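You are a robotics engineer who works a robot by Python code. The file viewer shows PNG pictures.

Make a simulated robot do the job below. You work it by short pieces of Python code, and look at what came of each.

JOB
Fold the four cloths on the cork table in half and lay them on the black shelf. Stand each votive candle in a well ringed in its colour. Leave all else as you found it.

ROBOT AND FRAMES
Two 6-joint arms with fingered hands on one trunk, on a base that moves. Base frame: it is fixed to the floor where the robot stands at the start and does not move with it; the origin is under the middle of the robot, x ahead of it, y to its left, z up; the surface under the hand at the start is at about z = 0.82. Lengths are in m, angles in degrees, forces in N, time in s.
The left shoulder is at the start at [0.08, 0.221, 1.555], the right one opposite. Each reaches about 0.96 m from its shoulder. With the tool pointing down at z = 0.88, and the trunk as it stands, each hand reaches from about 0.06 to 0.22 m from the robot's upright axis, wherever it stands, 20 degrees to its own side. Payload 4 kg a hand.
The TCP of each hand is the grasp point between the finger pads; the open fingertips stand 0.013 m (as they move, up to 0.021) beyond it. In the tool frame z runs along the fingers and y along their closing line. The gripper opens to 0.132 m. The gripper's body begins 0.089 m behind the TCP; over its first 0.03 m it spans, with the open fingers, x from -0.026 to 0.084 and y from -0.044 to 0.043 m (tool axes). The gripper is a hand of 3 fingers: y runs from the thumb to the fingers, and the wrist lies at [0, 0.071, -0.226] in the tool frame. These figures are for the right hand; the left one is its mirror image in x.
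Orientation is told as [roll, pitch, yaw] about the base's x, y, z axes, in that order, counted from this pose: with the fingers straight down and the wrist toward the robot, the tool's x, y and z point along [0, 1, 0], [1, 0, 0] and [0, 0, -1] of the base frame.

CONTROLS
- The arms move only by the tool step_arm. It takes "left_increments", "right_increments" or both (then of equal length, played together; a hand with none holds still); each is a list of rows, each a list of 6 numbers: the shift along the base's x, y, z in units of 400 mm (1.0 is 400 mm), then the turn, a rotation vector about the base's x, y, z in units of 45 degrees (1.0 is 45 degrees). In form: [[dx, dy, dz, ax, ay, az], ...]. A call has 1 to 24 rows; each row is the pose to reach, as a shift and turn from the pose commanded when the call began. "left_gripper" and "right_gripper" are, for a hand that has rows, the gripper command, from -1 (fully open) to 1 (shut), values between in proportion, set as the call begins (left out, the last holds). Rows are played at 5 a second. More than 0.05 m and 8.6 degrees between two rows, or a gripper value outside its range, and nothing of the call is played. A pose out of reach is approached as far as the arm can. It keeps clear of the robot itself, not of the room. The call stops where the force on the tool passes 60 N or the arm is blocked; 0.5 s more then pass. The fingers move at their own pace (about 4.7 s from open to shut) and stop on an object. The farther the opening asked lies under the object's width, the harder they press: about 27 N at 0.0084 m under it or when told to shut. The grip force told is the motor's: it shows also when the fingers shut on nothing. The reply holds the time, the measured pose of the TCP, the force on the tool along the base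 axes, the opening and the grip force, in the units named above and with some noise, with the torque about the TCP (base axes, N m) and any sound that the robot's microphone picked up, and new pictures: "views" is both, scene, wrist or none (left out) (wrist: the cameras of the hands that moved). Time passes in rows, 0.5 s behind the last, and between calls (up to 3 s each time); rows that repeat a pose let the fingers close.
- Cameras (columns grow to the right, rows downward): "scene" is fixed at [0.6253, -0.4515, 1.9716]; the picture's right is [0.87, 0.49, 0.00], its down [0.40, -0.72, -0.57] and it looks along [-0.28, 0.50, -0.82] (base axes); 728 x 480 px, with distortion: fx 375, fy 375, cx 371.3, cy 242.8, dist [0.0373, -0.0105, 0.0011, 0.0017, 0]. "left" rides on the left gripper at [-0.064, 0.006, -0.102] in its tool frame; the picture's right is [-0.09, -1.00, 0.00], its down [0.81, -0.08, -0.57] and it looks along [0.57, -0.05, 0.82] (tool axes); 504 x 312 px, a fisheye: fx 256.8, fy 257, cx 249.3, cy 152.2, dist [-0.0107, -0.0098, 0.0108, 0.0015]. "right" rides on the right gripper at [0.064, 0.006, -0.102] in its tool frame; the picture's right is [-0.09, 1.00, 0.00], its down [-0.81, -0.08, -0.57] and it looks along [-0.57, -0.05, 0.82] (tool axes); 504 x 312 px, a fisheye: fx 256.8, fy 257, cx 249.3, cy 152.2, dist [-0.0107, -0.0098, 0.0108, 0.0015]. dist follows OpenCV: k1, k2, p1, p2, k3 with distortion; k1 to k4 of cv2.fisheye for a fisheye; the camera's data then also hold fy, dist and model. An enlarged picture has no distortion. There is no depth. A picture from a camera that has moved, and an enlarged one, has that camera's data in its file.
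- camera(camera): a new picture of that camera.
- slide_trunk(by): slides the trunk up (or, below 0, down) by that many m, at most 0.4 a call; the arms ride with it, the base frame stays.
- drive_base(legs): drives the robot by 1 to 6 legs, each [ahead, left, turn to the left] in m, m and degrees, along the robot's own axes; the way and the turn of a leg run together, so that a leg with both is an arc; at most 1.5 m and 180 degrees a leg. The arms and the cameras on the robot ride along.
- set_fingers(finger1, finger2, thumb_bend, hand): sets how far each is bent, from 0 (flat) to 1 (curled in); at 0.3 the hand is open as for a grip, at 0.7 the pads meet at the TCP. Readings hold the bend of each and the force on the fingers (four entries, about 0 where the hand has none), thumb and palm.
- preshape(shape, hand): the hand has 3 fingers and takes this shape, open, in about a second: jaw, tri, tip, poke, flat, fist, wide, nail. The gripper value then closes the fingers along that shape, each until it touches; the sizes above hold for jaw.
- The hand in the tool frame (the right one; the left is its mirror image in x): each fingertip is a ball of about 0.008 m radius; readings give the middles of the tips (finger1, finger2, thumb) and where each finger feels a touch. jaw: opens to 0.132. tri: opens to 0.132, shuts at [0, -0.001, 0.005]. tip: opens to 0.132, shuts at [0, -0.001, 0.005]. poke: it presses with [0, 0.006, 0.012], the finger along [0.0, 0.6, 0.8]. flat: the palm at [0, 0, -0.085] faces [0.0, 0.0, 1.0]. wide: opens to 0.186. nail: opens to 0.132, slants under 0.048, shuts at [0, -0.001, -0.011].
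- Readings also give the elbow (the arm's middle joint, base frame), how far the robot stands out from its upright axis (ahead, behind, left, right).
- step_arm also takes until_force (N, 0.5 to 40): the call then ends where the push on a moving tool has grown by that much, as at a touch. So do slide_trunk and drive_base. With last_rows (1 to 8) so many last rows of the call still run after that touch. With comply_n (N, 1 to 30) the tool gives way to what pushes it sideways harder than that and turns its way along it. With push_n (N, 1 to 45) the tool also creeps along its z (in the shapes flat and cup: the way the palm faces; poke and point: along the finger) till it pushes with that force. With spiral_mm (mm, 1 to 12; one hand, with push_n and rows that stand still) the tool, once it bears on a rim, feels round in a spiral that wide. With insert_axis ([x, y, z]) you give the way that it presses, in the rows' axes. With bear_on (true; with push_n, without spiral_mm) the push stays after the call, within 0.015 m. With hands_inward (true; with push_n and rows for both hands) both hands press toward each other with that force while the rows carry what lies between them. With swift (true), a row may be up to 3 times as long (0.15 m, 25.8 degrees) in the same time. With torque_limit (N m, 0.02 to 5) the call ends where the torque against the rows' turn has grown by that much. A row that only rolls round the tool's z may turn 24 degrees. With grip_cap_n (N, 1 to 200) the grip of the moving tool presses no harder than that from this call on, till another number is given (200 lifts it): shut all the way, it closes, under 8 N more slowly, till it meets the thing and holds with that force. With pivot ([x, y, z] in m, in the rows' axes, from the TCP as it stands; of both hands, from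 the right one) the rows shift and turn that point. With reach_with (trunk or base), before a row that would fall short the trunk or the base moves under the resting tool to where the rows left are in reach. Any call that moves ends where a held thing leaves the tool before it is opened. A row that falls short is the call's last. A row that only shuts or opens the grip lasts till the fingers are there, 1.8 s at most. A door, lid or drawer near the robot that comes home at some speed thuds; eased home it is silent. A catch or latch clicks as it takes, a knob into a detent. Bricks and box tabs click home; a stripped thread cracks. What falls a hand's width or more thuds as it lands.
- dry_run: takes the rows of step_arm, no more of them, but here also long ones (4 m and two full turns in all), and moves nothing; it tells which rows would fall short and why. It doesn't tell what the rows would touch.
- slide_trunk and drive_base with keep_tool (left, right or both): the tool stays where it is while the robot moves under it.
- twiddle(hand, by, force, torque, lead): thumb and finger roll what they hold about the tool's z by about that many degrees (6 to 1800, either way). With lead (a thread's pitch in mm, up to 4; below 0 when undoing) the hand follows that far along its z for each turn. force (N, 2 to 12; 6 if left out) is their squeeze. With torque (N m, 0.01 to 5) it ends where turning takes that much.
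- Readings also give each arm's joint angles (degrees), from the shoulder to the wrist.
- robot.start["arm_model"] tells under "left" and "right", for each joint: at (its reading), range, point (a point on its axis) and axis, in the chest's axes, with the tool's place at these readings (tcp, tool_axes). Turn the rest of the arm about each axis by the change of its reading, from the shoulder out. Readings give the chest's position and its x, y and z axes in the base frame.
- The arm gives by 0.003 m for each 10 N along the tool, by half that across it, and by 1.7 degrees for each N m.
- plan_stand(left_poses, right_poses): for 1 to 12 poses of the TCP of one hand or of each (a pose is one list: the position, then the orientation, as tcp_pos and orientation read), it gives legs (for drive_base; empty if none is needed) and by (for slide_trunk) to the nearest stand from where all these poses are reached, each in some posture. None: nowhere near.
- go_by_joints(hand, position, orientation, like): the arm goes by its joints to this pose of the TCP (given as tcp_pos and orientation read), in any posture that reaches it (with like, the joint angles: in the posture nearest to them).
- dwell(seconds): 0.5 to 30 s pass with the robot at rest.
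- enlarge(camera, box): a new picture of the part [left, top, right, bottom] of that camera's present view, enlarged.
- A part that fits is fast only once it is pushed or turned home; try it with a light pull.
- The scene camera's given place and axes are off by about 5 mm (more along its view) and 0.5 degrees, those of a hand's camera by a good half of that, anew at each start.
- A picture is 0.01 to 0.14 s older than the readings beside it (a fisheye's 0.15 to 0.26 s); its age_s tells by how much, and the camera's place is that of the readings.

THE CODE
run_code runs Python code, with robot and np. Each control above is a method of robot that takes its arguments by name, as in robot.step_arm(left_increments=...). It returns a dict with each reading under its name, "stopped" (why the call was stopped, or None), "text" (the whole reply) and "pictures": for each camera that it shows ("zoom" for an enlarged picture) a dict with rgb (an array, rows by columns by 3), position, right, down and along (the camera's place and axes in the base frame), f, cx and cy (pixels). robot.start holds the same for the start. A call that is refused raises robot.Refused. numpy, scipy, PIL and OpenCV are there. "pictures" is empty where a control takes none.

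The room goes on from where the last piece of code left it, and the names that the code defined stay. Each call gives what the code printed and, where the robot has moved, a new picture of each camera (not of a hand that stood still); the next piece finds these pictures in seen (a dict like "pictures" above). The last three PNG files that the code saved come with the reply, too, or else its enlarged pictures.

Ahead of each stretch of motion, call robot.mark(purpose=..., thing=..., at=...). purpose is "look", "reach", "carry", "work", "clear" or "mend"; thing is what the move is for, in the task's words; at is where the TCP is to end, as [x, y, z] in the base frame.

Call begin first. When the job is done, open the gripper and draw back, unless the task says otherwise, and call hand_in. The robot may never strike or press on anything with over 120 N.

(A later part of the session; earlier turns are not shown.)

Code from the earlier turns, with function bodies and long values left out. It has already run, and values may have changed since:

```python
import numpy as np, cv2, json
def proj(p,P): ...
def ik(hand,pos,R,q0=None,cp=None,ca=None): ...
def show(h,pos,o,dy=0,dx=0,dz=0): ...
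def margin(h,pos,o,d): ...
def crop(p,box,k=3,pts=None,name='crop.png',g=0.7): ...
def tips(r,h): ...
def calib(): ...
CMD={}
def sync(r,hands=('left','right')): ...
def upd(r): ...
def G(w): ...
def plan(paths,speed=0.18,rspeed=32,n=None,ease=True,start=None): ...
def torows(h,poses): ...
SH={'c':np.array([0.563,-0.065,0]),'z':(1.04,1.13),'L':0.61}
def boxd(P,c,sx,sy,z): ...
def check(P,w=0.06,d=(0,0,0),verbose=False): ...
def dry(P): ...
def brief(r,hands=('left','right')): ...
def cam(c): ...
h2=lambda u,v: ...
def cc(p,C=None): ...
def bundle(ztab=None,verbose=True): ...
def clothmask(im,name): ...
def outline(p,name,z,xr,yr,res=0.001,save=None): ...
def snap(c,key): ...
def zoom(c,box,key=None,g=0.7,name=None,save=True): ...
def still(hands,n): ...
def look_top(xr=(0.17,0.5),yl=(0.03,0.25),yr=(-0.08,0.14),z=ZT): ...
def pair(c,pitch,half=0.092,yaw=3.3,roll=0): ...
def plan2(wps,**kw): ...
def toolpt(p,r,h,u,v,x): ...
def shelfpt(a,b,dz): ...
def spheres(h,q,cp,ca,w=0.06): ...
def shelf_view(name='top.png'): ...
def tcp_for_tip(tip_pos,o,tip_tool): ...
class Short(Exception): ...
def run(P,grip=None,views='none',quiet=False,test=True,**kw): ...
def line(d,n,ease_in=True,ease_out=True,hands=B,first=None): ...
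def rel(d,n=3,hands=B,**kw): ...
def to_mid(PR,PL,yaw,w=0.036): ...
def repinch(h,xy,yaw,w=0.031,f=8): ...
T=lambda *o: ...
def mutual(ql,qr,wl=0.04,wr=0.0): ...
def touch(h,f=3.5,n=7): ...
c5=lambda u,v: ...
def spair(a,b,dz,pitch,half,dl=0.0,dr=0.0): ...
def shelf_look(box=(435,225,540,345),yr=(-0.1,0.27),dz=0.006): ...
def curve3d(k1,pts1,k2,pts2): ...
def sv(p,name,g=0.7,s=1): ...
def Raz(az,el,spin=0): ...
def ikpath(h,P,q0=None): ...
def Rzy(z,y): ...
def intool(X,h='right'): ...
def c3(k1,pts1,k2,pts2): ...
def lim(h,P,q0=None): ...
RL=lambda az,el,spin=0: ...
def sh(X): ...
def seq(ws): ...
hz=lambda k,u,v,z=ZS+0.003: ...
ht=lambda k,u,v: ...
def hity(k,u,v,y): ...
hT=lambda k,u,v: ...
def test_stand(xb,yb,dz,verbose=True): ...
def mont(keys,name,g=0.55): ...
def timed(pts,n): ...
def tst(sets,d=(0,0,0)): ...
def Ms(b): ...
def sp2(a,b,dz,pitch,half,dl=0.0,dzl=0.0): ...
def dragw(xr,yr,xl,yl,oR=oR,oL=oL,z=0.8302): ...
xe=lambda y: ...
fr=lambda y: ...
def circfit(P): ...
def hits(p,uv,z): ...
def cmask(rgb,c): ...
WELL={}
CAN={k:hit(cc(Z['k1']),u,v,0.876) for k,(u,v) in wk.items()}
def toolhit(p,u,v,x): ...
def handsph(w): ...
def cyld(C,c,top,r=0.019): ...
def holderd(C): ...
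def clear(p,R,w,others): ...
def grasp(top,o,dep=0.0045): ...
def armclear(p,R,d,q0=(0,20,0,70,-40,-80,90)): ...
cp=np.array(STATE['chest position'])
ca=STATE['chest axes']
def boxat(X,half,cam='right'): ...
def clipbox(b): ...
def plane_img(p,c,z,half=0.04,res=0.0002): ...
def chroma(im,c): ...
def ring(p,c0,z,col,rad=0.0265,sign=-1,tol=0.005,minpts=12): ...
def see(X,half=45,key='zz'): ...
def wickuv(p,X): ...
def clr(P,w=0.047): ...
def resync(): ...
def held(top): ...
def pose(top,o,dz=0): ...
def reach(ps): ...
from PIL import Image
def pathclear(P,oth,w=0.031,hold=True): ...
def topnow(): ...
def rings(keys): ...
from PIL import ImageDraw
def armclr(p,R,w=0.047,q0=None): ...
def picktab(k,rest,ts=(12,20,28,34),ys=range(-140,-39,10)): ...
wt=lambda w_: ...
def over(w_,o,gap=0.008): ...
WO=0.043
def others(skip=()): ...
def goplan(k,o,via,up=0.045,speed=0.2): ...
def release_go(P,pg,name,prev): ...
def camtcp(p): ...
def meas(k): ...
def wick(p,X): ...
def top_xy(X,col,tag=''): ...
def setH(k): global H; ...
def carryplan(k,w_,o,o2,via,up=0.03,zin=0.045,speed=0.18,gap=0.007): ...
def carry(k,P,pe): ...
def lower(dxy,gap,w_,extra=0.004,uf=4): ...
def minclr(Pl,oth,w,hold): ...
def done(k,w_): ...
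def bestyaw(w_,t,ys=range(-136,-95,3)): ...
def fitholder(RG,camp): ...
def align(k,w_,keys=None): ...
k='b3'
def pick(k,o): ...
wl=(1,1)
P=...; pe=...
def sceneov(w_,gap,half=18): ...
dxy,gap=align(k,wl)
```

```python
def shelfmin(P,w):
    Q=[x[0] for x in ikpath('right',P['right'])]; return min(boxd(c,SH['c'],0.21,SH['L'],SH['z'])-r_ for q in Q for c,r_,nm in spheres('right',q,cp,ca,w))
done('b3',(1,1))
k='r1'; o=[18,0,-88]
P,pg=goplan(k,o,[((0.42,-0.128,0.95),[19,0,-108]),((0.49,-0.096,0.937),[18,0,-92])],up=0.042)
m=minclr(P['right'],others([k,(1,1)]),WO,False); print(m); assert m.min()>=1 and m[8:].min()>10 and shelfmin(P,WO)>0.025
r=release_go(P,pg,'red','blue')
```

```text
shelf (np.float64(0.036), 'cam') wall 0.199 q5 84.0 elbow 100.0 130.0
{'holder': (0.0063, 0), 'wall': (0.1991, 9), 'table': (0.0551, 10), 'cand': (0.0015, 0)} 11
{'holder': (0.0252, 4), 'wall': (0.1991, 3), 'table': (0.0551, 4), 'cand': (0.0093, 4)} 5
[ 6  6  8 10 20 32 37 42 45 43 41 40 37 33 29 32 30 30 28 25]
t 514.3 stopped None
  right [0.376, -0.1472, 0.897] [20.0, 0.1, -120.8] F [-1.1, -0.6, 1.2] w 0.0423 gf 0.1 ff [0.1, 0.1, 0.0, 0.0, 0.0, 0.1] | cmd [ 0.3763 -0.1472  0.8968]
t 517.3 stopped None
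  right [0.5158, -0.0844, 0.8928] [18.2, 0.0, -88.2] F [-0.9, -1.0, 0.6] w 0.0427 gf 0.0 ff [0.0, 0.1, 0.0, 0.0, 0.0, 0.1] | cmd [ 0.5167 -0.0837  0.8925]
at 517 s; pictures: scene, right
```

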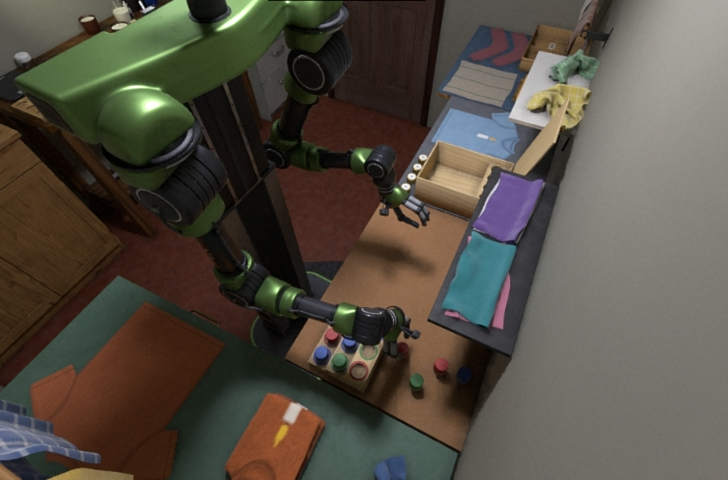

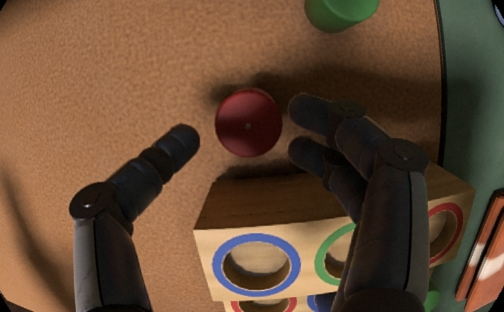

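```python
r=pick(k,o)
```

```text
r1 wick [ 0.5194 -0.0859] 234 disc [ 0.5185 -0.0859] r 0.0189 89 expected [ 0.5181 -0.0848]
shift [  0.7  -0.9 -28.6]
t 518.5 stopped None
  right [0.5169, -0.085, 0.8643] [18.2, 0.0, -88.1] F [-0.7, -1.3, 1.0] w 0.0427 gf 0.0 ff [0.1, 0.1, 0.0, 0.1, 0.1, 0.1] | cmd [ 0.5173 -0.0846  0.864 ]
t 520.3 stopped None
  right [0.5167, -0.0851, 0.8643] [18.2, 0.0, -88.1] F [-0.7, -1.1, 1.0] w 0.0311 gf 8.4 ff [3.9, 3.1, 0.1, 0.1, 7.2, 0.2] | cmd [ 0.5173 -0.0846  0.864 ]
at 520 s; pictures: scene, right, 1415_zoom.png
```

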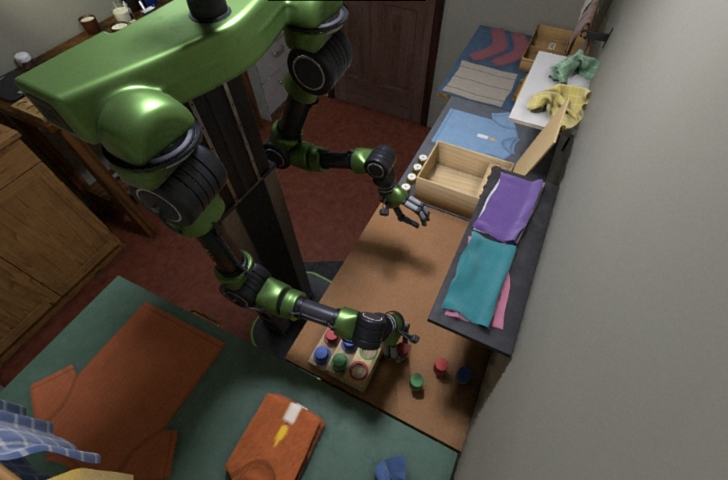

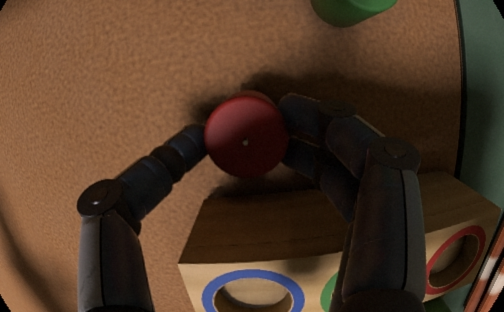

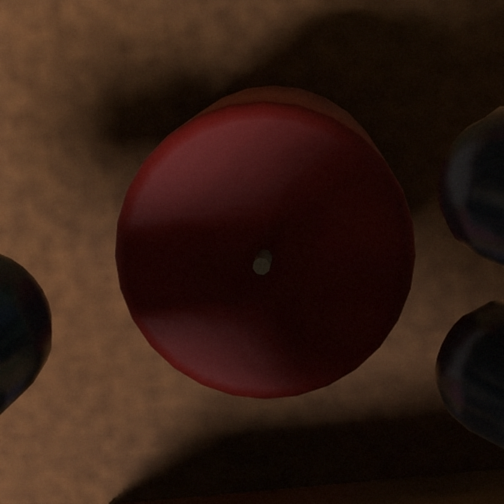

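```python
wl=(1,2); setH(k); o2=[18,0,bestyaw(wl,18)]; print(o2)
P,pe=carryplan(k,wl,o,o2,[((0.513,-0.085,0.925),[18,0,-90]),((0.485,-0.086,0.953),[18,0,-98]),((0.42,-0.087,0.96),[18,0,-114])],up=0.03,zin=0.036,speed=0.16)
```

```text
r1 wick [ 0.5195 -0.0864] 235 disc [ 0.5186 -0.0862] r 0.0190 86 expected [ 0.5186 -0.0855]
H [ 0.0032  0.0018 -0.0055]
[(-136, np.float64(-1.0)), (-133, np.float64(-0.0)), (-130, np.float64(1.1)), (-127, np.float64(2.3)), (-124, np.float64(3.5)), (-121, np.float64(4.2)), (-118, np.float64(3.1)), (-115, np.float64(2.0)), (-112, np.float64(1.0)), (-109, np.float64(0.2)), (-106, np.float64(-0.4)), (-103, np.float64(-0.7)), (-100, np.float64(-0.9)), (-97, np.float64(-0.9))]
[18, 0, -121]
r1 wick [ 0.5194 -0.0864] 227 disc [ 0.5186 -0.0862] r 0.0190 85 expected [ 0.5186 -0.0855]
H [ 0.0032  0.0018 -0.0055]
shelf (np.float64(0.03), 'cam') wall 0.198 q5 82.0 elbow 97.0 129.0
{'holder': (0.0171, 0), 'wall': (0.1984, 0), 'table': (0.0315, 0), 'cand': (0.0156, 21), 'c_hold': (0.006, 21), 'c_cand': (0.0239, 21)} 22
every row is in reach
at 520 s; pictures: scene, 1424_zoom.png, 1427_zoom.png
```

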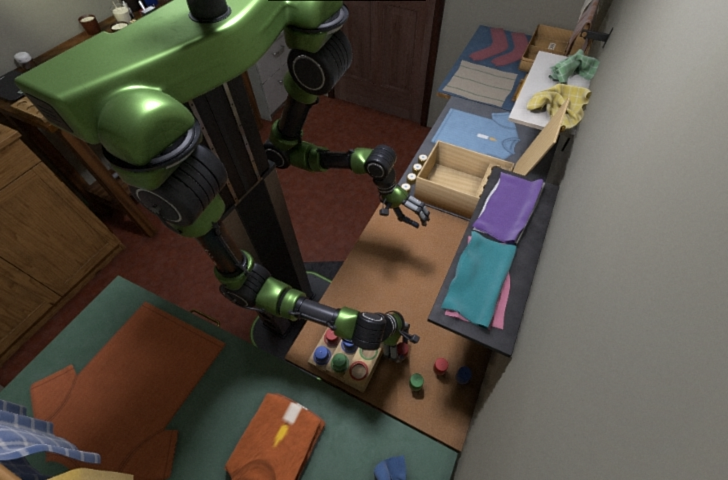

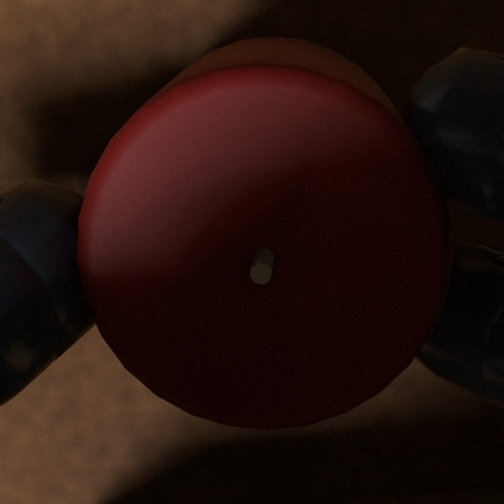

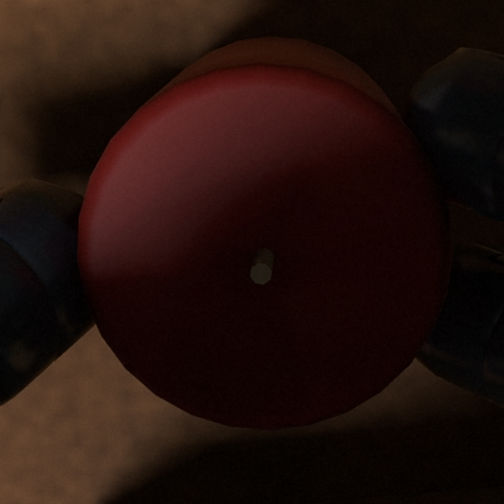

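```python
r=carry(k,P,pe)
```

```text
t 523.5 stopped None
  right [0.3743, -0.0883, 0.9161] [18.1, -0.2, -121.0] F [-0.6, -0.5, 0.7] w 0.0313 gf 8.3 ff [3.6, 3.6, 0.1, 0.0, 7.4, 0.0] | cmd [ 0.375  -0.0865  0.9158]
at 524 s; pictures: scene, right
```

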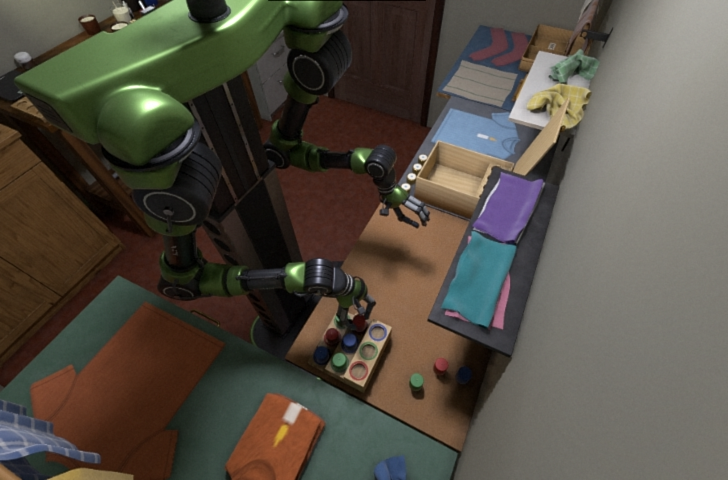

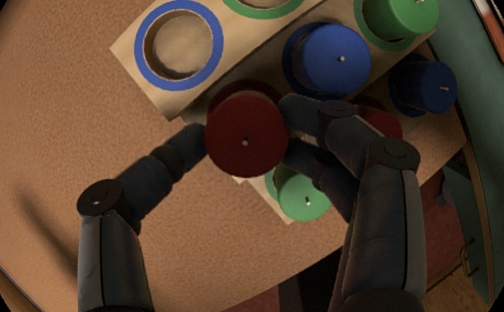

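```python
dxy,gap=align(k,wl); sceneov(wl,gap)
```

```text
age 0.23
(0, 0) b [-0. -0.] r 26.8 51 
(0, 1) r [ 0.  -0.8] r 26.3 19 unused
(0, 2) g [-1.2  0.9] r 26.1 22 unused
(1, 0) g [-0.3  0.2] r 26.9 63 
(1, 1) b [-0.1  0. ] r 26.8 47 
(1, 2) r [-0.5 -0.1] r 26.9 41 
(2, 2) b [-0.5 -0. ] r 26.8 90 
holder fit dxy [-0.3 -0. ] rot 0.11 dz -0.2 rms 0.09
r1 wick [ 0.3759 -0.0906] 238 disc [ 0.3751 -0.0899] r 0.0190 74 expected [ 0.3751 -0.0899]
correction mm [-0.6  1.3] by the map [-0.1  1.4] gap 0.0069
scene ring [ 0.3737 -0.0892] 0.02696177724371346 52
at 524 s; pictures: ov.png
```

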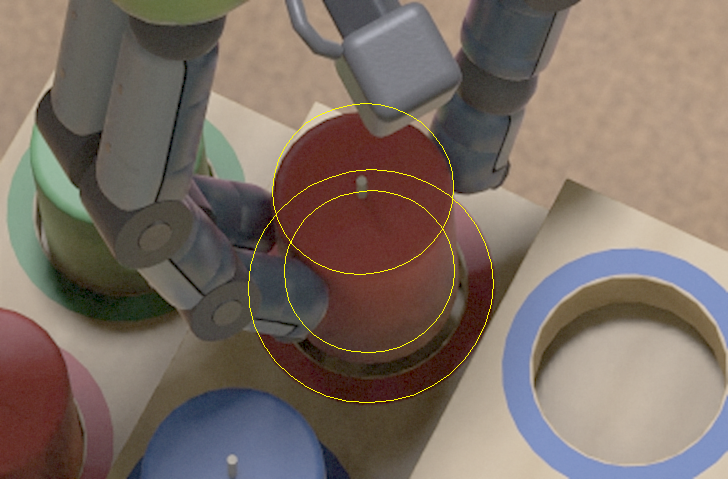

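```python
r,dep=lower(np.array([-0.0006,0.0008]),gap,wl)
ps=zoom('scene',[310,305,390,375],'zs',g=0.55)
```

```text
t 525.4 stopped stopped in row 6 (right hand): the force on the tool changed by as much as was asked; the commanded pose now lies on the row's line, as far along as the tool got
  right [0.374, -0.0861, 0.8976] [18.1, 0.0, -121.0] F [-1.1, -0.5, 1.4] w 0.0316 gf 8.1 ff [4.0, 3.8, 0.0, 0.1, 7.7, 0.1] | cmd [ 0.374  -0.0861  0.8976]
depth in well 0.0120
at 525 s; pictures: scene, right, zs.png
```

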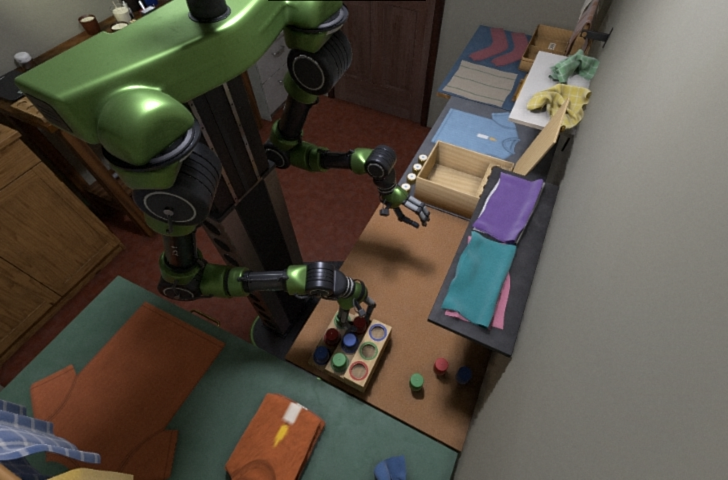

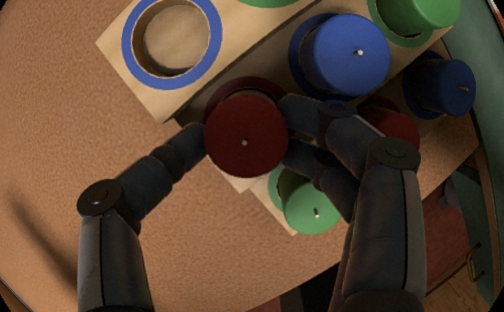

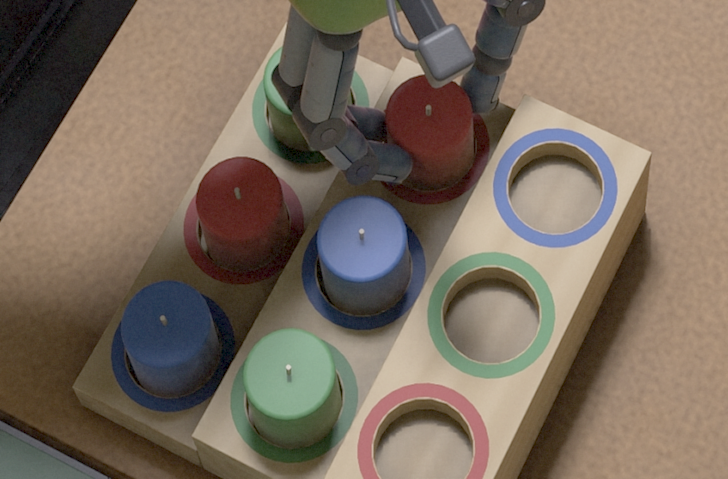

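```python
done('r1',(1,2))
k='g2'; o=[18,0,-108]
P,pg=goplan(k,o,[((0.42,-0.102,0.95),[18,0,-118]),((0.53,-0.135,0.94),[18,0,-110])],up=0.042)
m=minclr(P['right'],others([k,(1,2)]),WO,False); print(m); assert m.min()>=1 and m[8:].min()>10 and shelfmin(P,WO)>0.025
r=release_go(P,pg,'green','red')
```

```text
shelf (np.float64(0.025), 'j7') wall 0.129 q5 76.0 elbow 90.0 128.0
{'holder': (0.0052, 0), 'wall': (0.1295, 10), 'table': (0.0551, 11), 'cand': (0.0024, 0)} 12
{'holder': (0.0396, 0), 'wall': (0.1295, 4), 'table': (0.0551, 5), 'cand': (0.0095, 5)} 6
[ 5  5  7  9 19 32 33 34 35 40 41 40 38 40 48 60 69 56 48 42 37 34]
Traceback (most recent call last):
  File "code287", line 4, in <module>
    m=minclr(P['right'],others([k,(1,2)]),WO,False); print(m); assert m.min()>=1 and m[8:].min()>10 and shelfmin(P,WO)>0.025
                                                                      ^^^^^^^^^^^^^^^^^^^^^^^^^^^^^^^^^^^^^^^^^^^^^^^^^^^^^^
AssertionError
at 525 s; pictures: none, as the robot has not moved
```

```python
o=[18,0,-95]
P,pg=goplan(k,o,[((0.42,-0.106,0.95),[18,0,-115]),((0.53,-0.143,0.938),[18,0,-98])],up=0.042)
m=minclr(P['right'],others([k,(1,2)]),WO,False); print(m, clear(*grasp(CAN[k],o),WO,others([k]))); assert m.min()>=1 and m[8:].min()>10 and shelfmin(P,WO)>0.03
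r=release_go(P,pg,'green','red')
```

```text
shelf (np.float64(0.036), 'j7') wall 0.127 q5 84.0 elbow 88.0 128.0
{'holder': (0.0052, 0), 'wall': (0.1269, 10), 'table': (0.0551, 11), 'cand': (0.0024, 0)} 12
{'holder': (0.0391, 0), 'wall': (0.1269, 4), 'table': (0.0551, 5), 'cand': (0.0094, 5)} 6
[ 5  5  7  9 19 32 32 33 34 39 41 39 37 39 49 62 74 58 51 44 40 37] {'holder': np.float64(0.06545857594677087), 'wall': np.float64(0.12593581652364585), 'table': np.float64(0.027083592135001333), 'cand': np.float64(0.02947682323094599)}
t 526.5 stopped None
  right [0.374, -0.0865, 0.8976] [18.2, 0.0, -121.0] F [-0.9, -0.4, 1.0] w 0.0422 gf 0.2 ff [0.1, 0.0, 0.0, 0.0, 0.0, 0.1] | cmd [ 0.374  -0.0861  0.8976]
t 529.1 stopped None
  right [0.5931, -0.1451, 0.8925] [18.2, 0.1, -95.3] F [-0.7, -0.6, 0.9] w 0.0425 gf 0.0 ff [0.0, 0.0, 0.0, 0.0, 0.0, 0.0] | cmd [ 0.5935 -0.1454  0.8925]
at 529 s; pictures: scene, right
```

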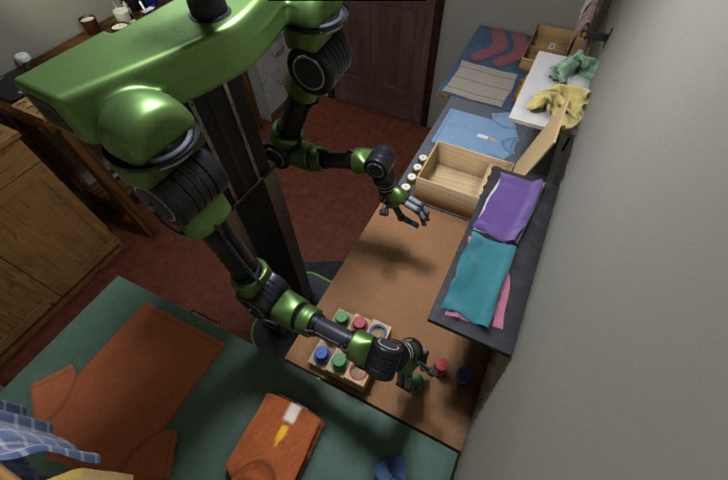

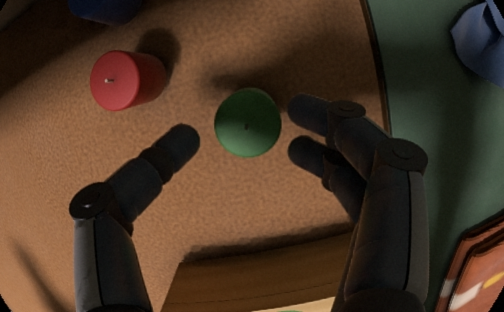

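```python
r=pick(k,o)
```

```text
g2 wick [ 0.5959 -0.1462] 230 disc [ 0.5954 -0.1463] r 0.0188 81 expected [ 0.5947 -0.1467]
shift [  0.5  -0.5 -28.5]
t 531.2 stopped None
  right [0.594, -0.1465, 0.8647] [18.3, 0.1, -95.3] F [-0.7, -0.6, 0.5] w 0.0425 gf 0.0 ff [0.0, 0.0, 0.0, 0.0, 0.0, 0.0] | cmd [ 0.594  -0.1459  0.8641]
t 532.8 stopped None
  right [0.5938, -0.1466, 0.8647] [18.2, 0.1, -95.3] F [-0.7, -0.6, 0.9] w 0.032 gf 6.3 ff [3.2, 2.6, 0.1, 0.1, 5.9, 0.0] | cmd [ 0.594  -0.1459  0.8641]
at 533 s; pictures: scene, right, 1463_zoom.png
```

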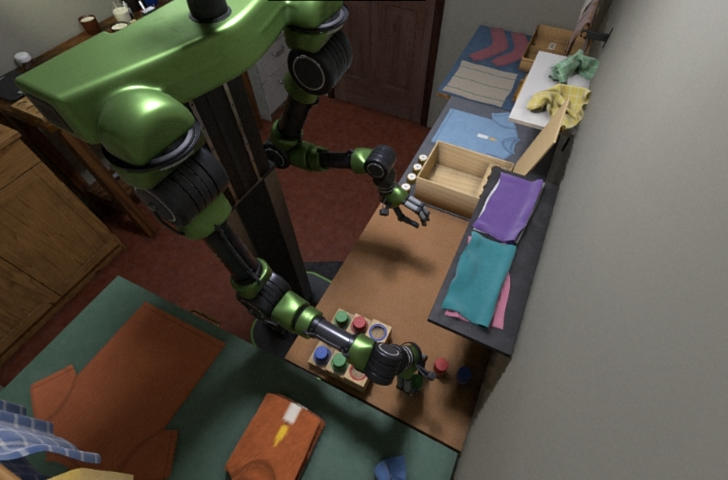

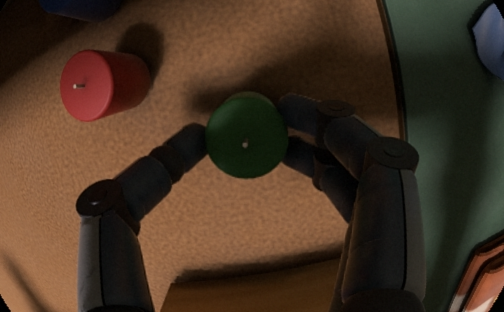

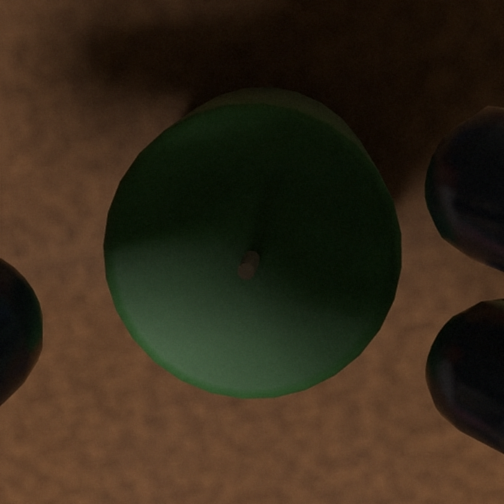

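```python
wl=(2,1); setH(k); bestyaw(wl,18); o2=[18,0,-103]
P,pe=carryplan(k,wl,o,o2,[((0.575,-0.146,0.92),[18,0,-95]),((0.51,-0.146,0.96),[18,0,-99])],up=0.025,zin=0.026,speed=0.16)
```

```text
g2 wick [ 0.5955 -0.1479] 250 disc [ 0.595  -0.1478] r 0.0190 65 expected [ 0.5955 -0.1472]
H [ 0.0027  0.0018 -0.0053]
[(-136, np.float64(10.4)), (-133, np.float64(11.2)), (-130, 12.0), (-127, 12.0), (-124, 12.0), (-121, 12.0), (-118, 12.0), (-115, 12.0), (-112, 12.0), (-109, 12.0), (-106, 12.0), (-103, 12.0), (-100, 12.0), (-97, 12.0)]
g2 wick [ 0.5954 -0.1479] 252 disc [ 0.595  -0.1478] r 0.0190 65 expected [ 0.5955 -0.1472]
H [ 0.0027  0.0018 -0.0053]
shelf (np.float64(0.042), 'j7') wall 0.126 q5 87.0 elbow 85.0 125.0
{'holder': (0.0304, 19), 'wall': (0.1265, 0), 'table': (0.0318, 0), 'cand': (0.0334, 19), 'c_hold': (0.0057, 19), 'c_cand': (0.024, 19)} 20
every row is in reach
at 533 s; pictures: scene, 1472_zoom.png, 1475_zoom.png
```

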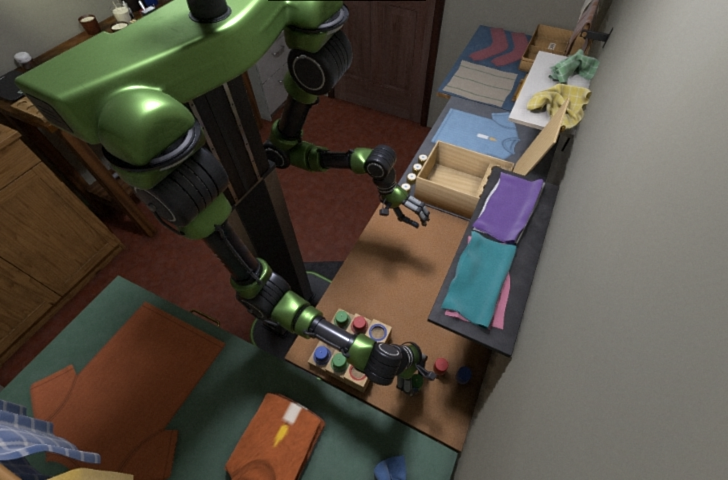

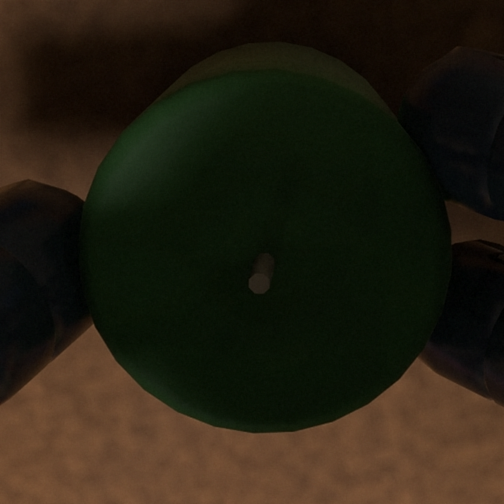

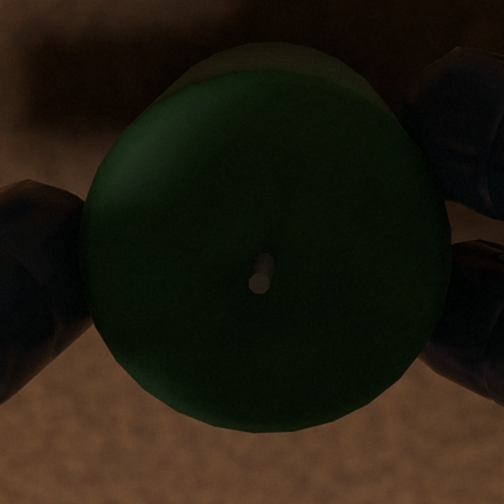

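```python
r=carry(k,P,pe)
```

```text
t 536.3 stopped None
  right [0.4398, -0.1465, 0.9375] [18.1, 0.2, -103.0] F [-1.0, -0.8, 0.3] w 0.0321 gf 8.1 ff [4.0, 3.4, 0.0, 0.0, 7.3, 0.0] | cmd [ 0.4394 -0.1457  0.9379]
at 536 s; pictures: scene, right
```

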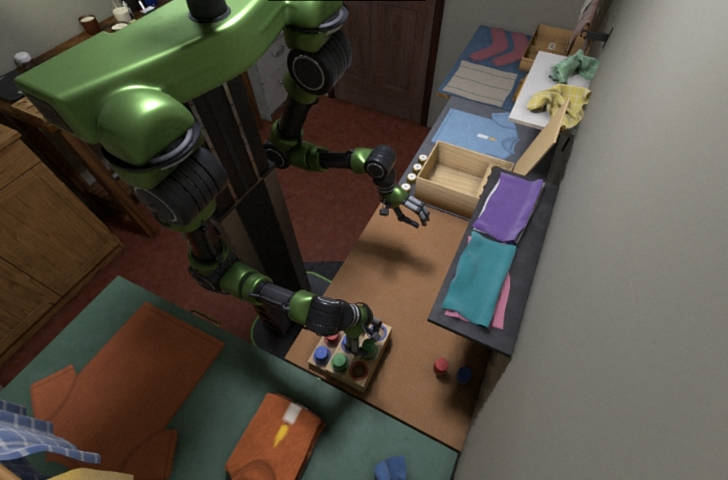

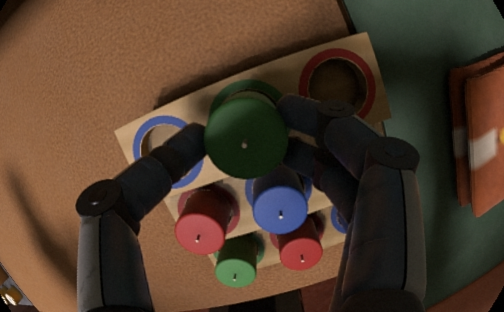

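```python
dxy,gap=align(k,wl); sceneov(wl,gap)
```

```text
age 0.241
(0, 0) b [-0.8 -0.9] r 27.3 24 unused
(0, 1) r [-1.2 -0.5] r 27.0 36 
(0, 2) g [-2.  -0.3] r 26.8 32 
(1, 0) g [ 0.  -1.6] r 26.9 22 unused
(1, 1) b [-0.9 -0.2] r 26.9 27 unused
(1, 2) r [-0.9 -0.4] r 26.9 51 
(2, 0) r [-0.3  0.1] r 26.9 60 
(2, 1) g [-0.5 -0.1] r 26.9 39 
(2, 2) b [-0.9 -0.4] r 26.9 57 
holder fit dxy [-0.6 -0.4] rot 0.17 dz 0.6 rms 0.26
g2 wick [ 0.4409 -0.1479] 275 disc [ 0.4404 -0.1478] r 0.0190 73 expected [ 0.4406 -0.1481]
correction mm [-0.8  0. ] by the map [-0.2  0.2] gap 0.0061
scene ring [ 0.4394 -0.1479] 0.026920185373363506 46
at 536 s; pictures: ov.png
```

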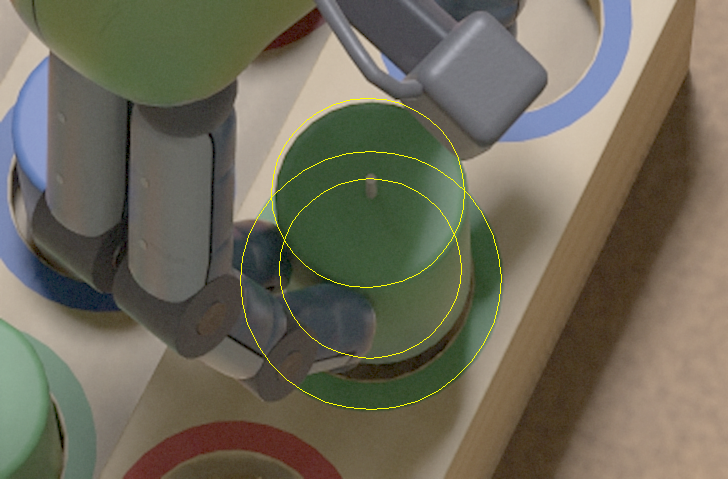

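```python
r,dep=lower(np.array([-0.0009,-0.0001]),gap,wl)
ps=zoom('scene',[330,320,400,385],'zs',g=0.55)
```

```text
t 538.3 stopped stopped in row 6 (right hand): the force on the tool changed by as much as was asked; the commanded pose now lies on the row's line, as far along as the tool got
  right [0.4394, -0.1456, 0.9199] [18.1, 0.2, -103.0] F [-0.8, -1.0, 0.8] w 0.0325 gf 8.3 ff [4.1, 3.7, 0.0, 0.0, 7.7, 0.1] | cmd [ 0.4394 -0.1456  0.9199]
depth in well 0.0120
at 538 s; pictures: scene, right, zs.png
```

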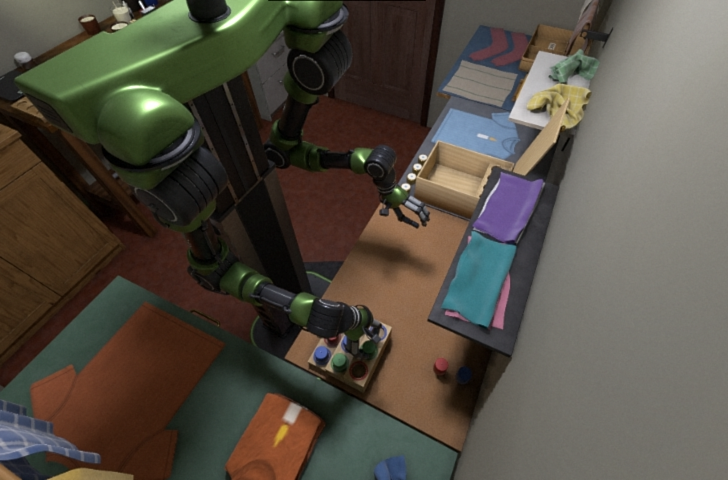

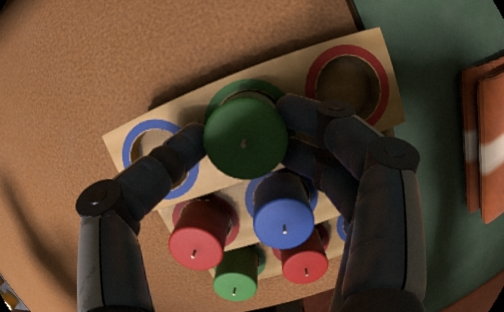

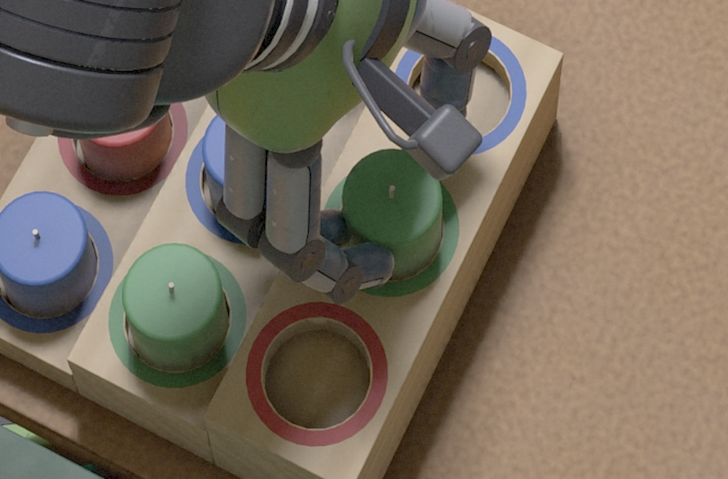

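```python
done('g2',(2,1))
k='r2'
for o in ([30,0,-58],[33,0,-58],[33,0,-64],[36,0,-60]):
    P,pg=goplan(k,o,[((0.475,-0.14,0.968),[22,0,-92]),((0.56,-0.115,0.935),[o[0]-2,0,o[2]-8])],up=0.042)
    print(o,minclr(P['right'],others([k,(2,1)]),WO,False),armclr(*grasp(CAN[k],o)),reach([pose(CAN[k],o)])[0][:40],reach([pose(wt((2,0)),[o[0],0,-64]),pose(wt((2,0)),[o[0],0,-64],0.06)]))
```

```text
shelf (np.float64(0.012), 'j7') wall 0.097 q5 96.0 elbow 74.0 124.0
{'holder': (0.0123, 0), 'wall': (0.0975, 12), 'table': (0.0505, 13), 'cand': (0.0023, 0)} 14
{'holder': (0.0581, 0), 'wall': (0.0975, 6), 'table': (0.0505, 7), 'cand': (0.0054, 7)} 8
[30, 0, -58] [12 12 19 25 39 52 56 59 59 60 58 58 59 61 67 71 75 82 92 90 71 54 47 40 35 31] (np.float64(0.02715379617087204), np.float64(0.0953433651050665), np.float64(3.967685625061436e-09)) every row is in reach ['every row is in reach', 'every row is in reach']
shelf (np.float64(0.018), 'j7') wall 0.098 q5 94.0 elbow 75.0 124.0
{'holder': (0.0123, 0), 'wall': (0.0978, 12), 'table': (0.0494, 13), 'cand': (0.0023, 0)} 14
{'holder': (0.0581, 0), 'wall': (0.0978, 6), 'table': (0.0494, 7), 'cand': (0.0047, 7)} 8
[33, 0, -58] [12 12 19 25 39 52 56 59 59 60 58 58 59 61 67 71 75 81 90 92 72 55 48 41 36 31] (np.float64(0.03404134653056241), np.float64(0.09561173293295877), np.float64(3.973043208299936e-09)) every row is in reach ['every row is in reach', 'every row is in reach']
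shelf (np.float64(0.012), 'j7') wall 0.1 q5 89.0 elbow 77.0 124.0
{'holder': (0.0123, 0), 'wall': (0.1, 11), 'table': (0.0494, 12), 'cand': (0.0023, 0)} 13
{'holder': (0.0574, 0), 'wall': (0.1, 5), 'table': (0.0494, 6), 'cand': (0.0048, 6)} 7
[33, 0, -64] [12 12 19 25 40 53 56 59 59 59 57 57 61 66 76 83 92 95 75 57 50 43 38 34] (np.float64(0.0264330058245262), np.float64(0.09800037524046182), np.float64(5.006188448067005e-10)) every row is in reach ['every row is in reach', 'every row is in reach']
shelf (np.float64(0.023), 'j7') wall 0.099 q5 90.0 elbow 77.0 124.0
{'holder': (0.0123, 0), 'wall': (0.0988, 12), 'table': (0.0484, 13), 'cand': (0.0023, 0)} 14
{'holder': (0.0579, 0), 'wall': (0.0988, 6), 'table': (0.0484, 7), 'cand': (0.004, 7)} 8
[36, 0, -60] [12 12 19 25 39 52 56 59 59 60 58 58 59 61 67 72 76 81 89 92 73 56 48 41 36 32] (np.float64(0.03942689765477874), np.float64(0.09667907695283659), np.float64(2.345570117606806e-09)) every row is in reach ['every row is in reach', 'every row is in reach']
at 538 s; pictures: scene
```

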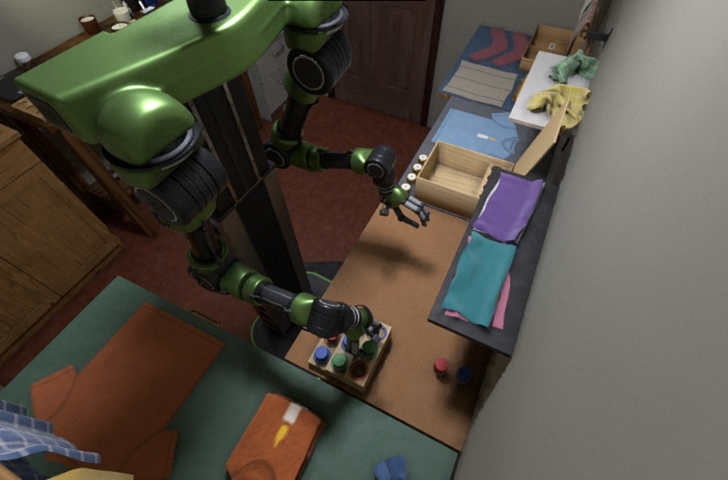

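```python
def goplan2(k,o,via,up=0.042,speed=0.2,dz=0.03,back=(0.025,0.012)):
    pc,Rc=CMD['right']; pg,Rg=grasp(CAN[k]+[-0.001,0,0],o); pe=pg+[0,0,dz]; u=Rg[:,2].copy(); u[2]=0; u/=np.linalg.norm(u)
    P=plan({'right':[(pc+[0,0,0.022],Rc),(pc+[0,0,up],Rc)]+[(np.array(a,float),b) for a,b in via]+[(pe-u*back[0]+[0,0,back[1]],o),(pe,o)]},speed=speed,rspeed=36)
    P['right']=[CMD['right']]*2+P['right']; clr(P,WO); pathclear({'right':P['right'][6:]},others(),WO,hold=False); return P,pg
for o in ([33,0,-58],[33,0,-52],[35,0,-55]):
    P,pg=goplan2(k,o,[((0.475,-0.143,0.966),[23,0,-90]),((0.555,-0.125,0.93),[o[0]-1,0,o[2]-6])])
    print(o,minclr(P['right'],others([k,(2,1)]),WO,False),armclr(*grasp(CAN[k],o))[:2],clear(*grasp(CAN[k],o),WO,others([k]))['cand'],robot.dry_run(right_increments=torows('right',P['right']))['text'][:60])
```

```text
shelf (np.float64(0.032), 'j7') wall 0.098 q5 96.0 elbow 75.0 124.0
{'holder': (0.0559, 0), 'wall': (0.0978, 7), 'table': (0.0514, 7), 'cand': (0.0059, 7)} 8
[33, 0, -58] [12 12 19 25 40 53 55 57 57 58 56 56 56 56 60 63 65 70 74 80 84 71 58 45 39 32] (np.float64(0.03404134653056241), np.float64(0.09561173293295877)) 0.02454624357958473 every row is in reach
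right fingertips at the last pose, as 
shelf (np.float64(0.037), 'j7') wall 0.096 q5 101.0 elbow 72.0 124.0
{'holder': (0.0566, 0), 'wall': (0.0949, 8), 'table': (0.0514, 8), 'cand': (0.0059, 8)} 9
[33, 0, -52] [12 12 19 25 39 52 55 57 57 58 57 57 56 57 59 60 60 62 64 68 72 78 84 68 55 43 36 30] (np.float64(0.04165375716564144), np.float64(0.09348186836120265)) 0.021700128920273582 every row is in reach
right fingertips at the last pose, as 
shelf (np.float64(0.04), 'j7') wall 0.097 q5 97.0 elbow 74.0 124.0
{'holder': (0.056, 0), 'wall': (0.097, 7), 'table': (0.0507, 7), 'cand': (0.0054, 7)} 8
[35, 0, -55] [12 12 19 26 40 53 56 57 57 58 56 56 56 57 61 62 64 67 71 76 80 72 59 45 38 31] (np.float64(0.043041774254035776), np.float64(0.09469990427974403)) 0.0233225714954196 every row is in reach
right fingertips at the last pose, as
at 538 s; pictures: scene
```

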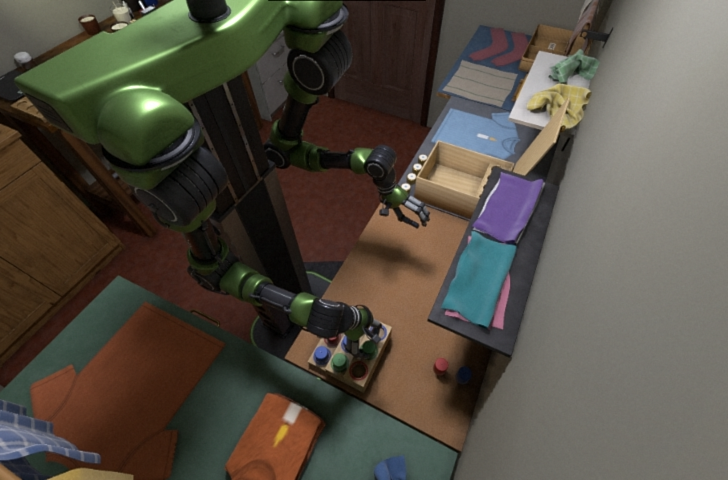

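```python
o=[32,0,-55]
P,pg=goplan2(k,o,[((0.475,-0.143,0.966),[23,0,-90]),((0.555,-0.125,0.93),[o[0]-1,0,o[2]-6])]); assert shelfmin(P,WO)>0.03
r=release_go(P,pg,'red','green')
```

```text
shelf (np.float64(0.032), 'j7') wall 0.096 q5 99.0 elbow 74.0 124.0
{'holder': (0.0561, 0), 'wall': (0.0964, 7), 'table': (0.0518, 7), 'cand': (0.0062, 7)} 8
t 539.3 stopped None
  right [0.4386, -0.146, 0.9202] [18.1, 0.2, -103.0] F [-1.1, -0.6, 0.6] w 0.0418 gf 0.1 ff [0.0, 0.0, 0.0, 0.0, 0.0, 0.1] | cmd [ 0.4394 -0.1456  0.9199]
t 542.6 stopped None
  right [0.6344, -0.0718, 0.8907] [32.1, -0.2, -55.4] F [-1.3, -1.6, 0.5] w 0.0428 gf 0.1 ff [0.1, 0.1, 0.0, 0.0, 0.0, 0.0] | cmd [ 0.6351 -0.0716  0.8914]
at 543 s; pictures: scene, right
```

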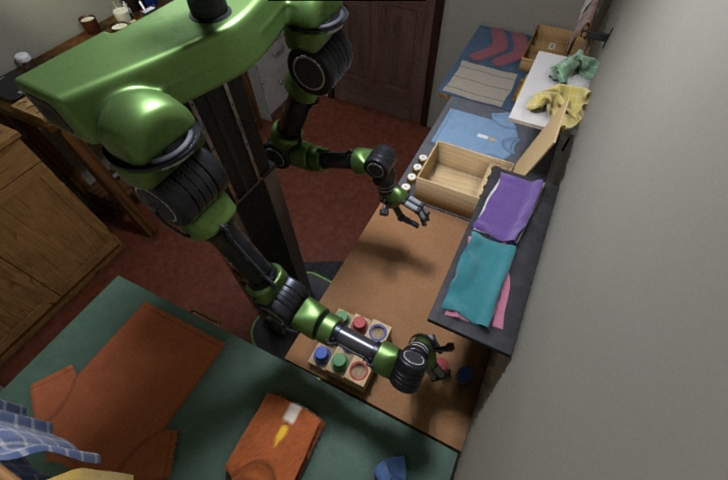

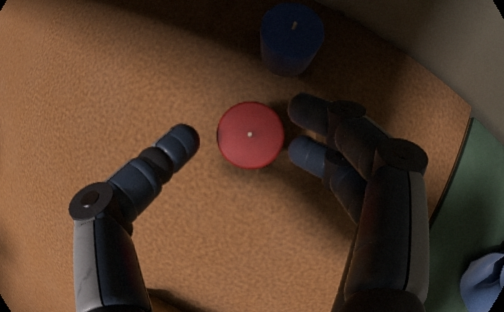

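```python
r=pick(k,o)
```

```text
r2 wick [ 0.6385 -0.072 ] 182 disc [ 0.638  -0.0722] r 0.0189 90 expected [ 0.6377 -0.0712]
shift [  0.4  -1.4 -29.8]
t 543.9 stopped None
  right [0.6347, -0.0733, 0.8615] [32.1, -0.2, -55.4] F [-1.2, -0.9, 0.3] w 0.0428 gf 0.0 ff [0.0, 0.1, 0.0, 0.0, 0.0, 0.0] | cmd [ 0.6354 -0.073   0.8616]
t 545.2 stopped None
  right [0.6345, -0.0733, 0.8612] [32.1, -0.2, -55.4] F [-1.1, -0.8, 0.5] w 0.0333 gf 6.4 ff [3.2, 1.9, 0.1, 0.1, 5.1, 0.0] | cmd [ 0.6354 -0.073   0.8616]
at 545 s; pictures: scene, right, 1532_zoom.png
```

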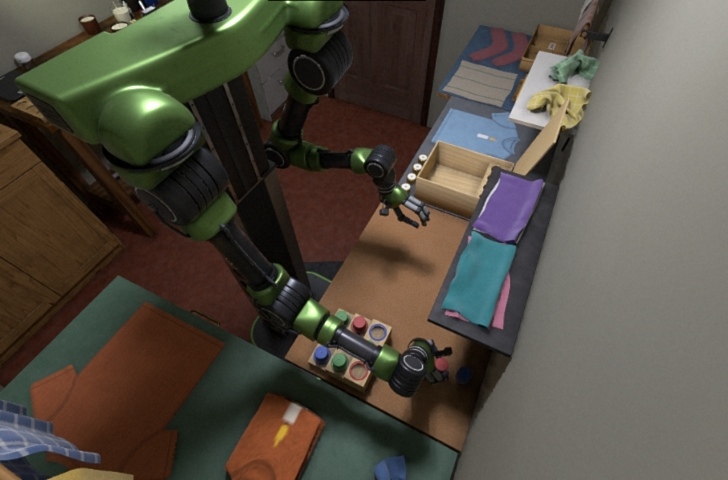

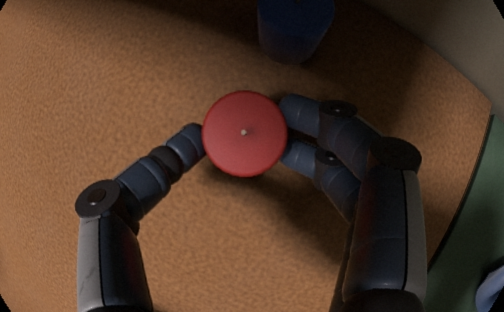

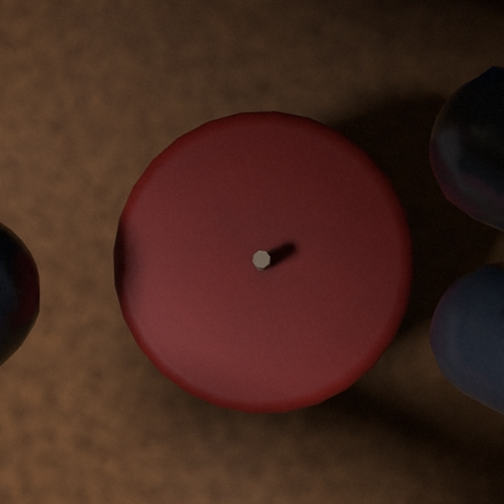

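```python
wl=(2,0); setH(k); y_=bestyaw(wl,32,range(-79,-50,3)); o2=[32,0,y_]; print(o2)
P,pe=carryplan(k,wl,o,o2,[((0.60,-0.105,0.905),[32,0,-56]),((0.52,-0.175,0.955),[32,0,y_+2])],up=0.016,zin=0.026,speed=0.16)
```

```text
r2 wick [ 0.6383 -0.0722] 179 disc [ 0.6379 -0.0722] r 0.0190 88 expected [ 0.6378 -0.0723]
H [ 0.007   0.0013 -0.0065]
[(-79, np.float64(0.9)), (-76, np.float64(2.5)), (-73, np.float64(4.3)), (-70, np.float64(6.0)), (-67, np.float64(7.0)), (-64, np.float64(7.0)), (-61, np.float64(7.0)), (-58, np.float64(7.0)), (-55, np.float64(7.0)), (-52, np.float64(7.0))]
[32, 0, -52]
r2 wick [ 0.6383 -0.0722] 178 disc [ 0.6379 -0.0722] r 0.0190 89 expected [ 0.6378 -0.0723]
H [ 0.007   0.0012 -0.0065]
shelf (np.float64(0.036), 'wrist') wall 0.098 q5 115.0 elbow 70.0 117.0
{'holder': (0.0258, 23), 'wall': (0.0987, 0), 'table': (0.0276, 0), 'cand': (0.019, 23), 'c_hold': (0.0066, 23), 'c_cand': (0.0215, 17)} 24
right hand would fall short: row 8, 9, 10, 11, 12 (row 8: joint 5 at its end (1 is at the shoulder); short by 0.028 m and 0.0 degrees; the last pose is in reach with the trunk moved by 0.05 m; with reach_with the robot looks for a place from which th
at 545 s; pictures: scene, 1541_zoom.png, 1544_zoom.png
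```

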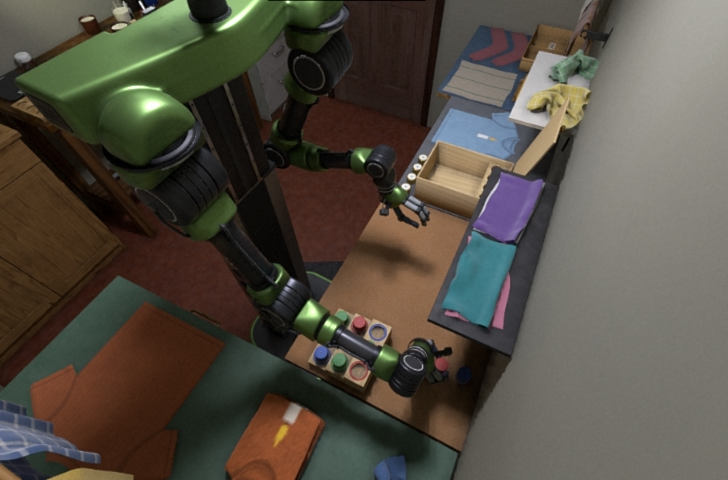

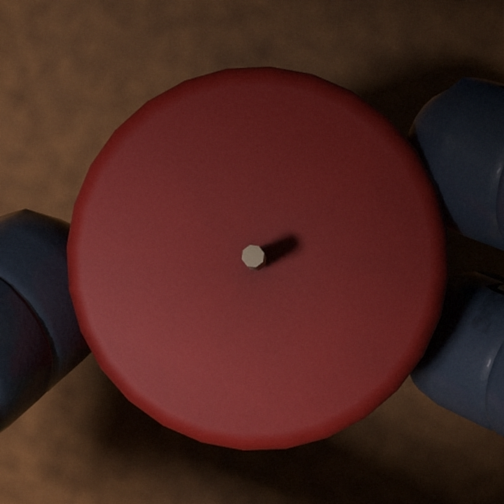

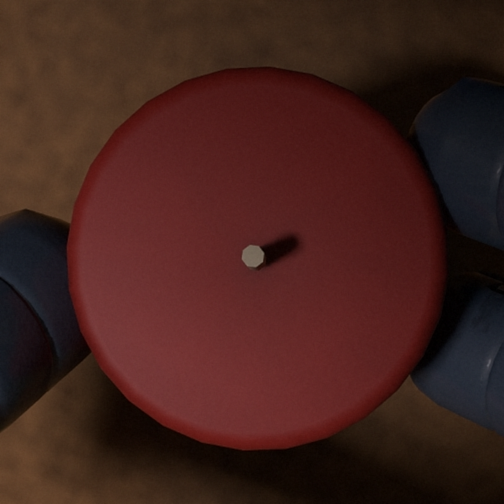

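```python
o2=[32,0,-66]
P,pe=carryplan(k,wl,o,o2,[((0.60,-0.105,0.905),[32,0,-57]),((0.52,-0.18,0.955),[32,0,-64])],up=0.016,zin=0.026,speed=0.16)
assert shelfmin(P,0.031)>0.028 and max(abs(x[0][5]) for x in ikpath('right',P['right']))<112
r=carry(k,P,pe)
```

```text
r2 wick [ 0.6383 -0.0722] 177 disc [ 0.6379 -0.0722] r 0.0190 89 expected [ 0.6378 -0.0723]
H [ 0.007   0.0012 -0.0065]
shelf (np.float64(0.036), 'wrist') wall 0.098 q5 111.0 elbow 70.0 119.0
{'holder': (0.0258, 23), 'wall': (0.0987, 0), 'table': (0.0276, 0), 'cand': (0.0149, 23), 'c_hold': (0.0066, 23), 'c_cand': (0.0232, 17)} 24
every row is in reach
t 548.9 stopped None
  right [0.4403, -0.2102, 0.9352] [32.1, 0.0, -66.2] F [-1.1, -1.4, 0.1] w 0.0333 gf 8.0 ff [3.8, 3.2, 0.1, 0.0, 7.2, 0.0] | cmd [ 0.4409 -0.2101  0.9354]
at 549 s; pictures: scene, right, 1549_zoom.png
```

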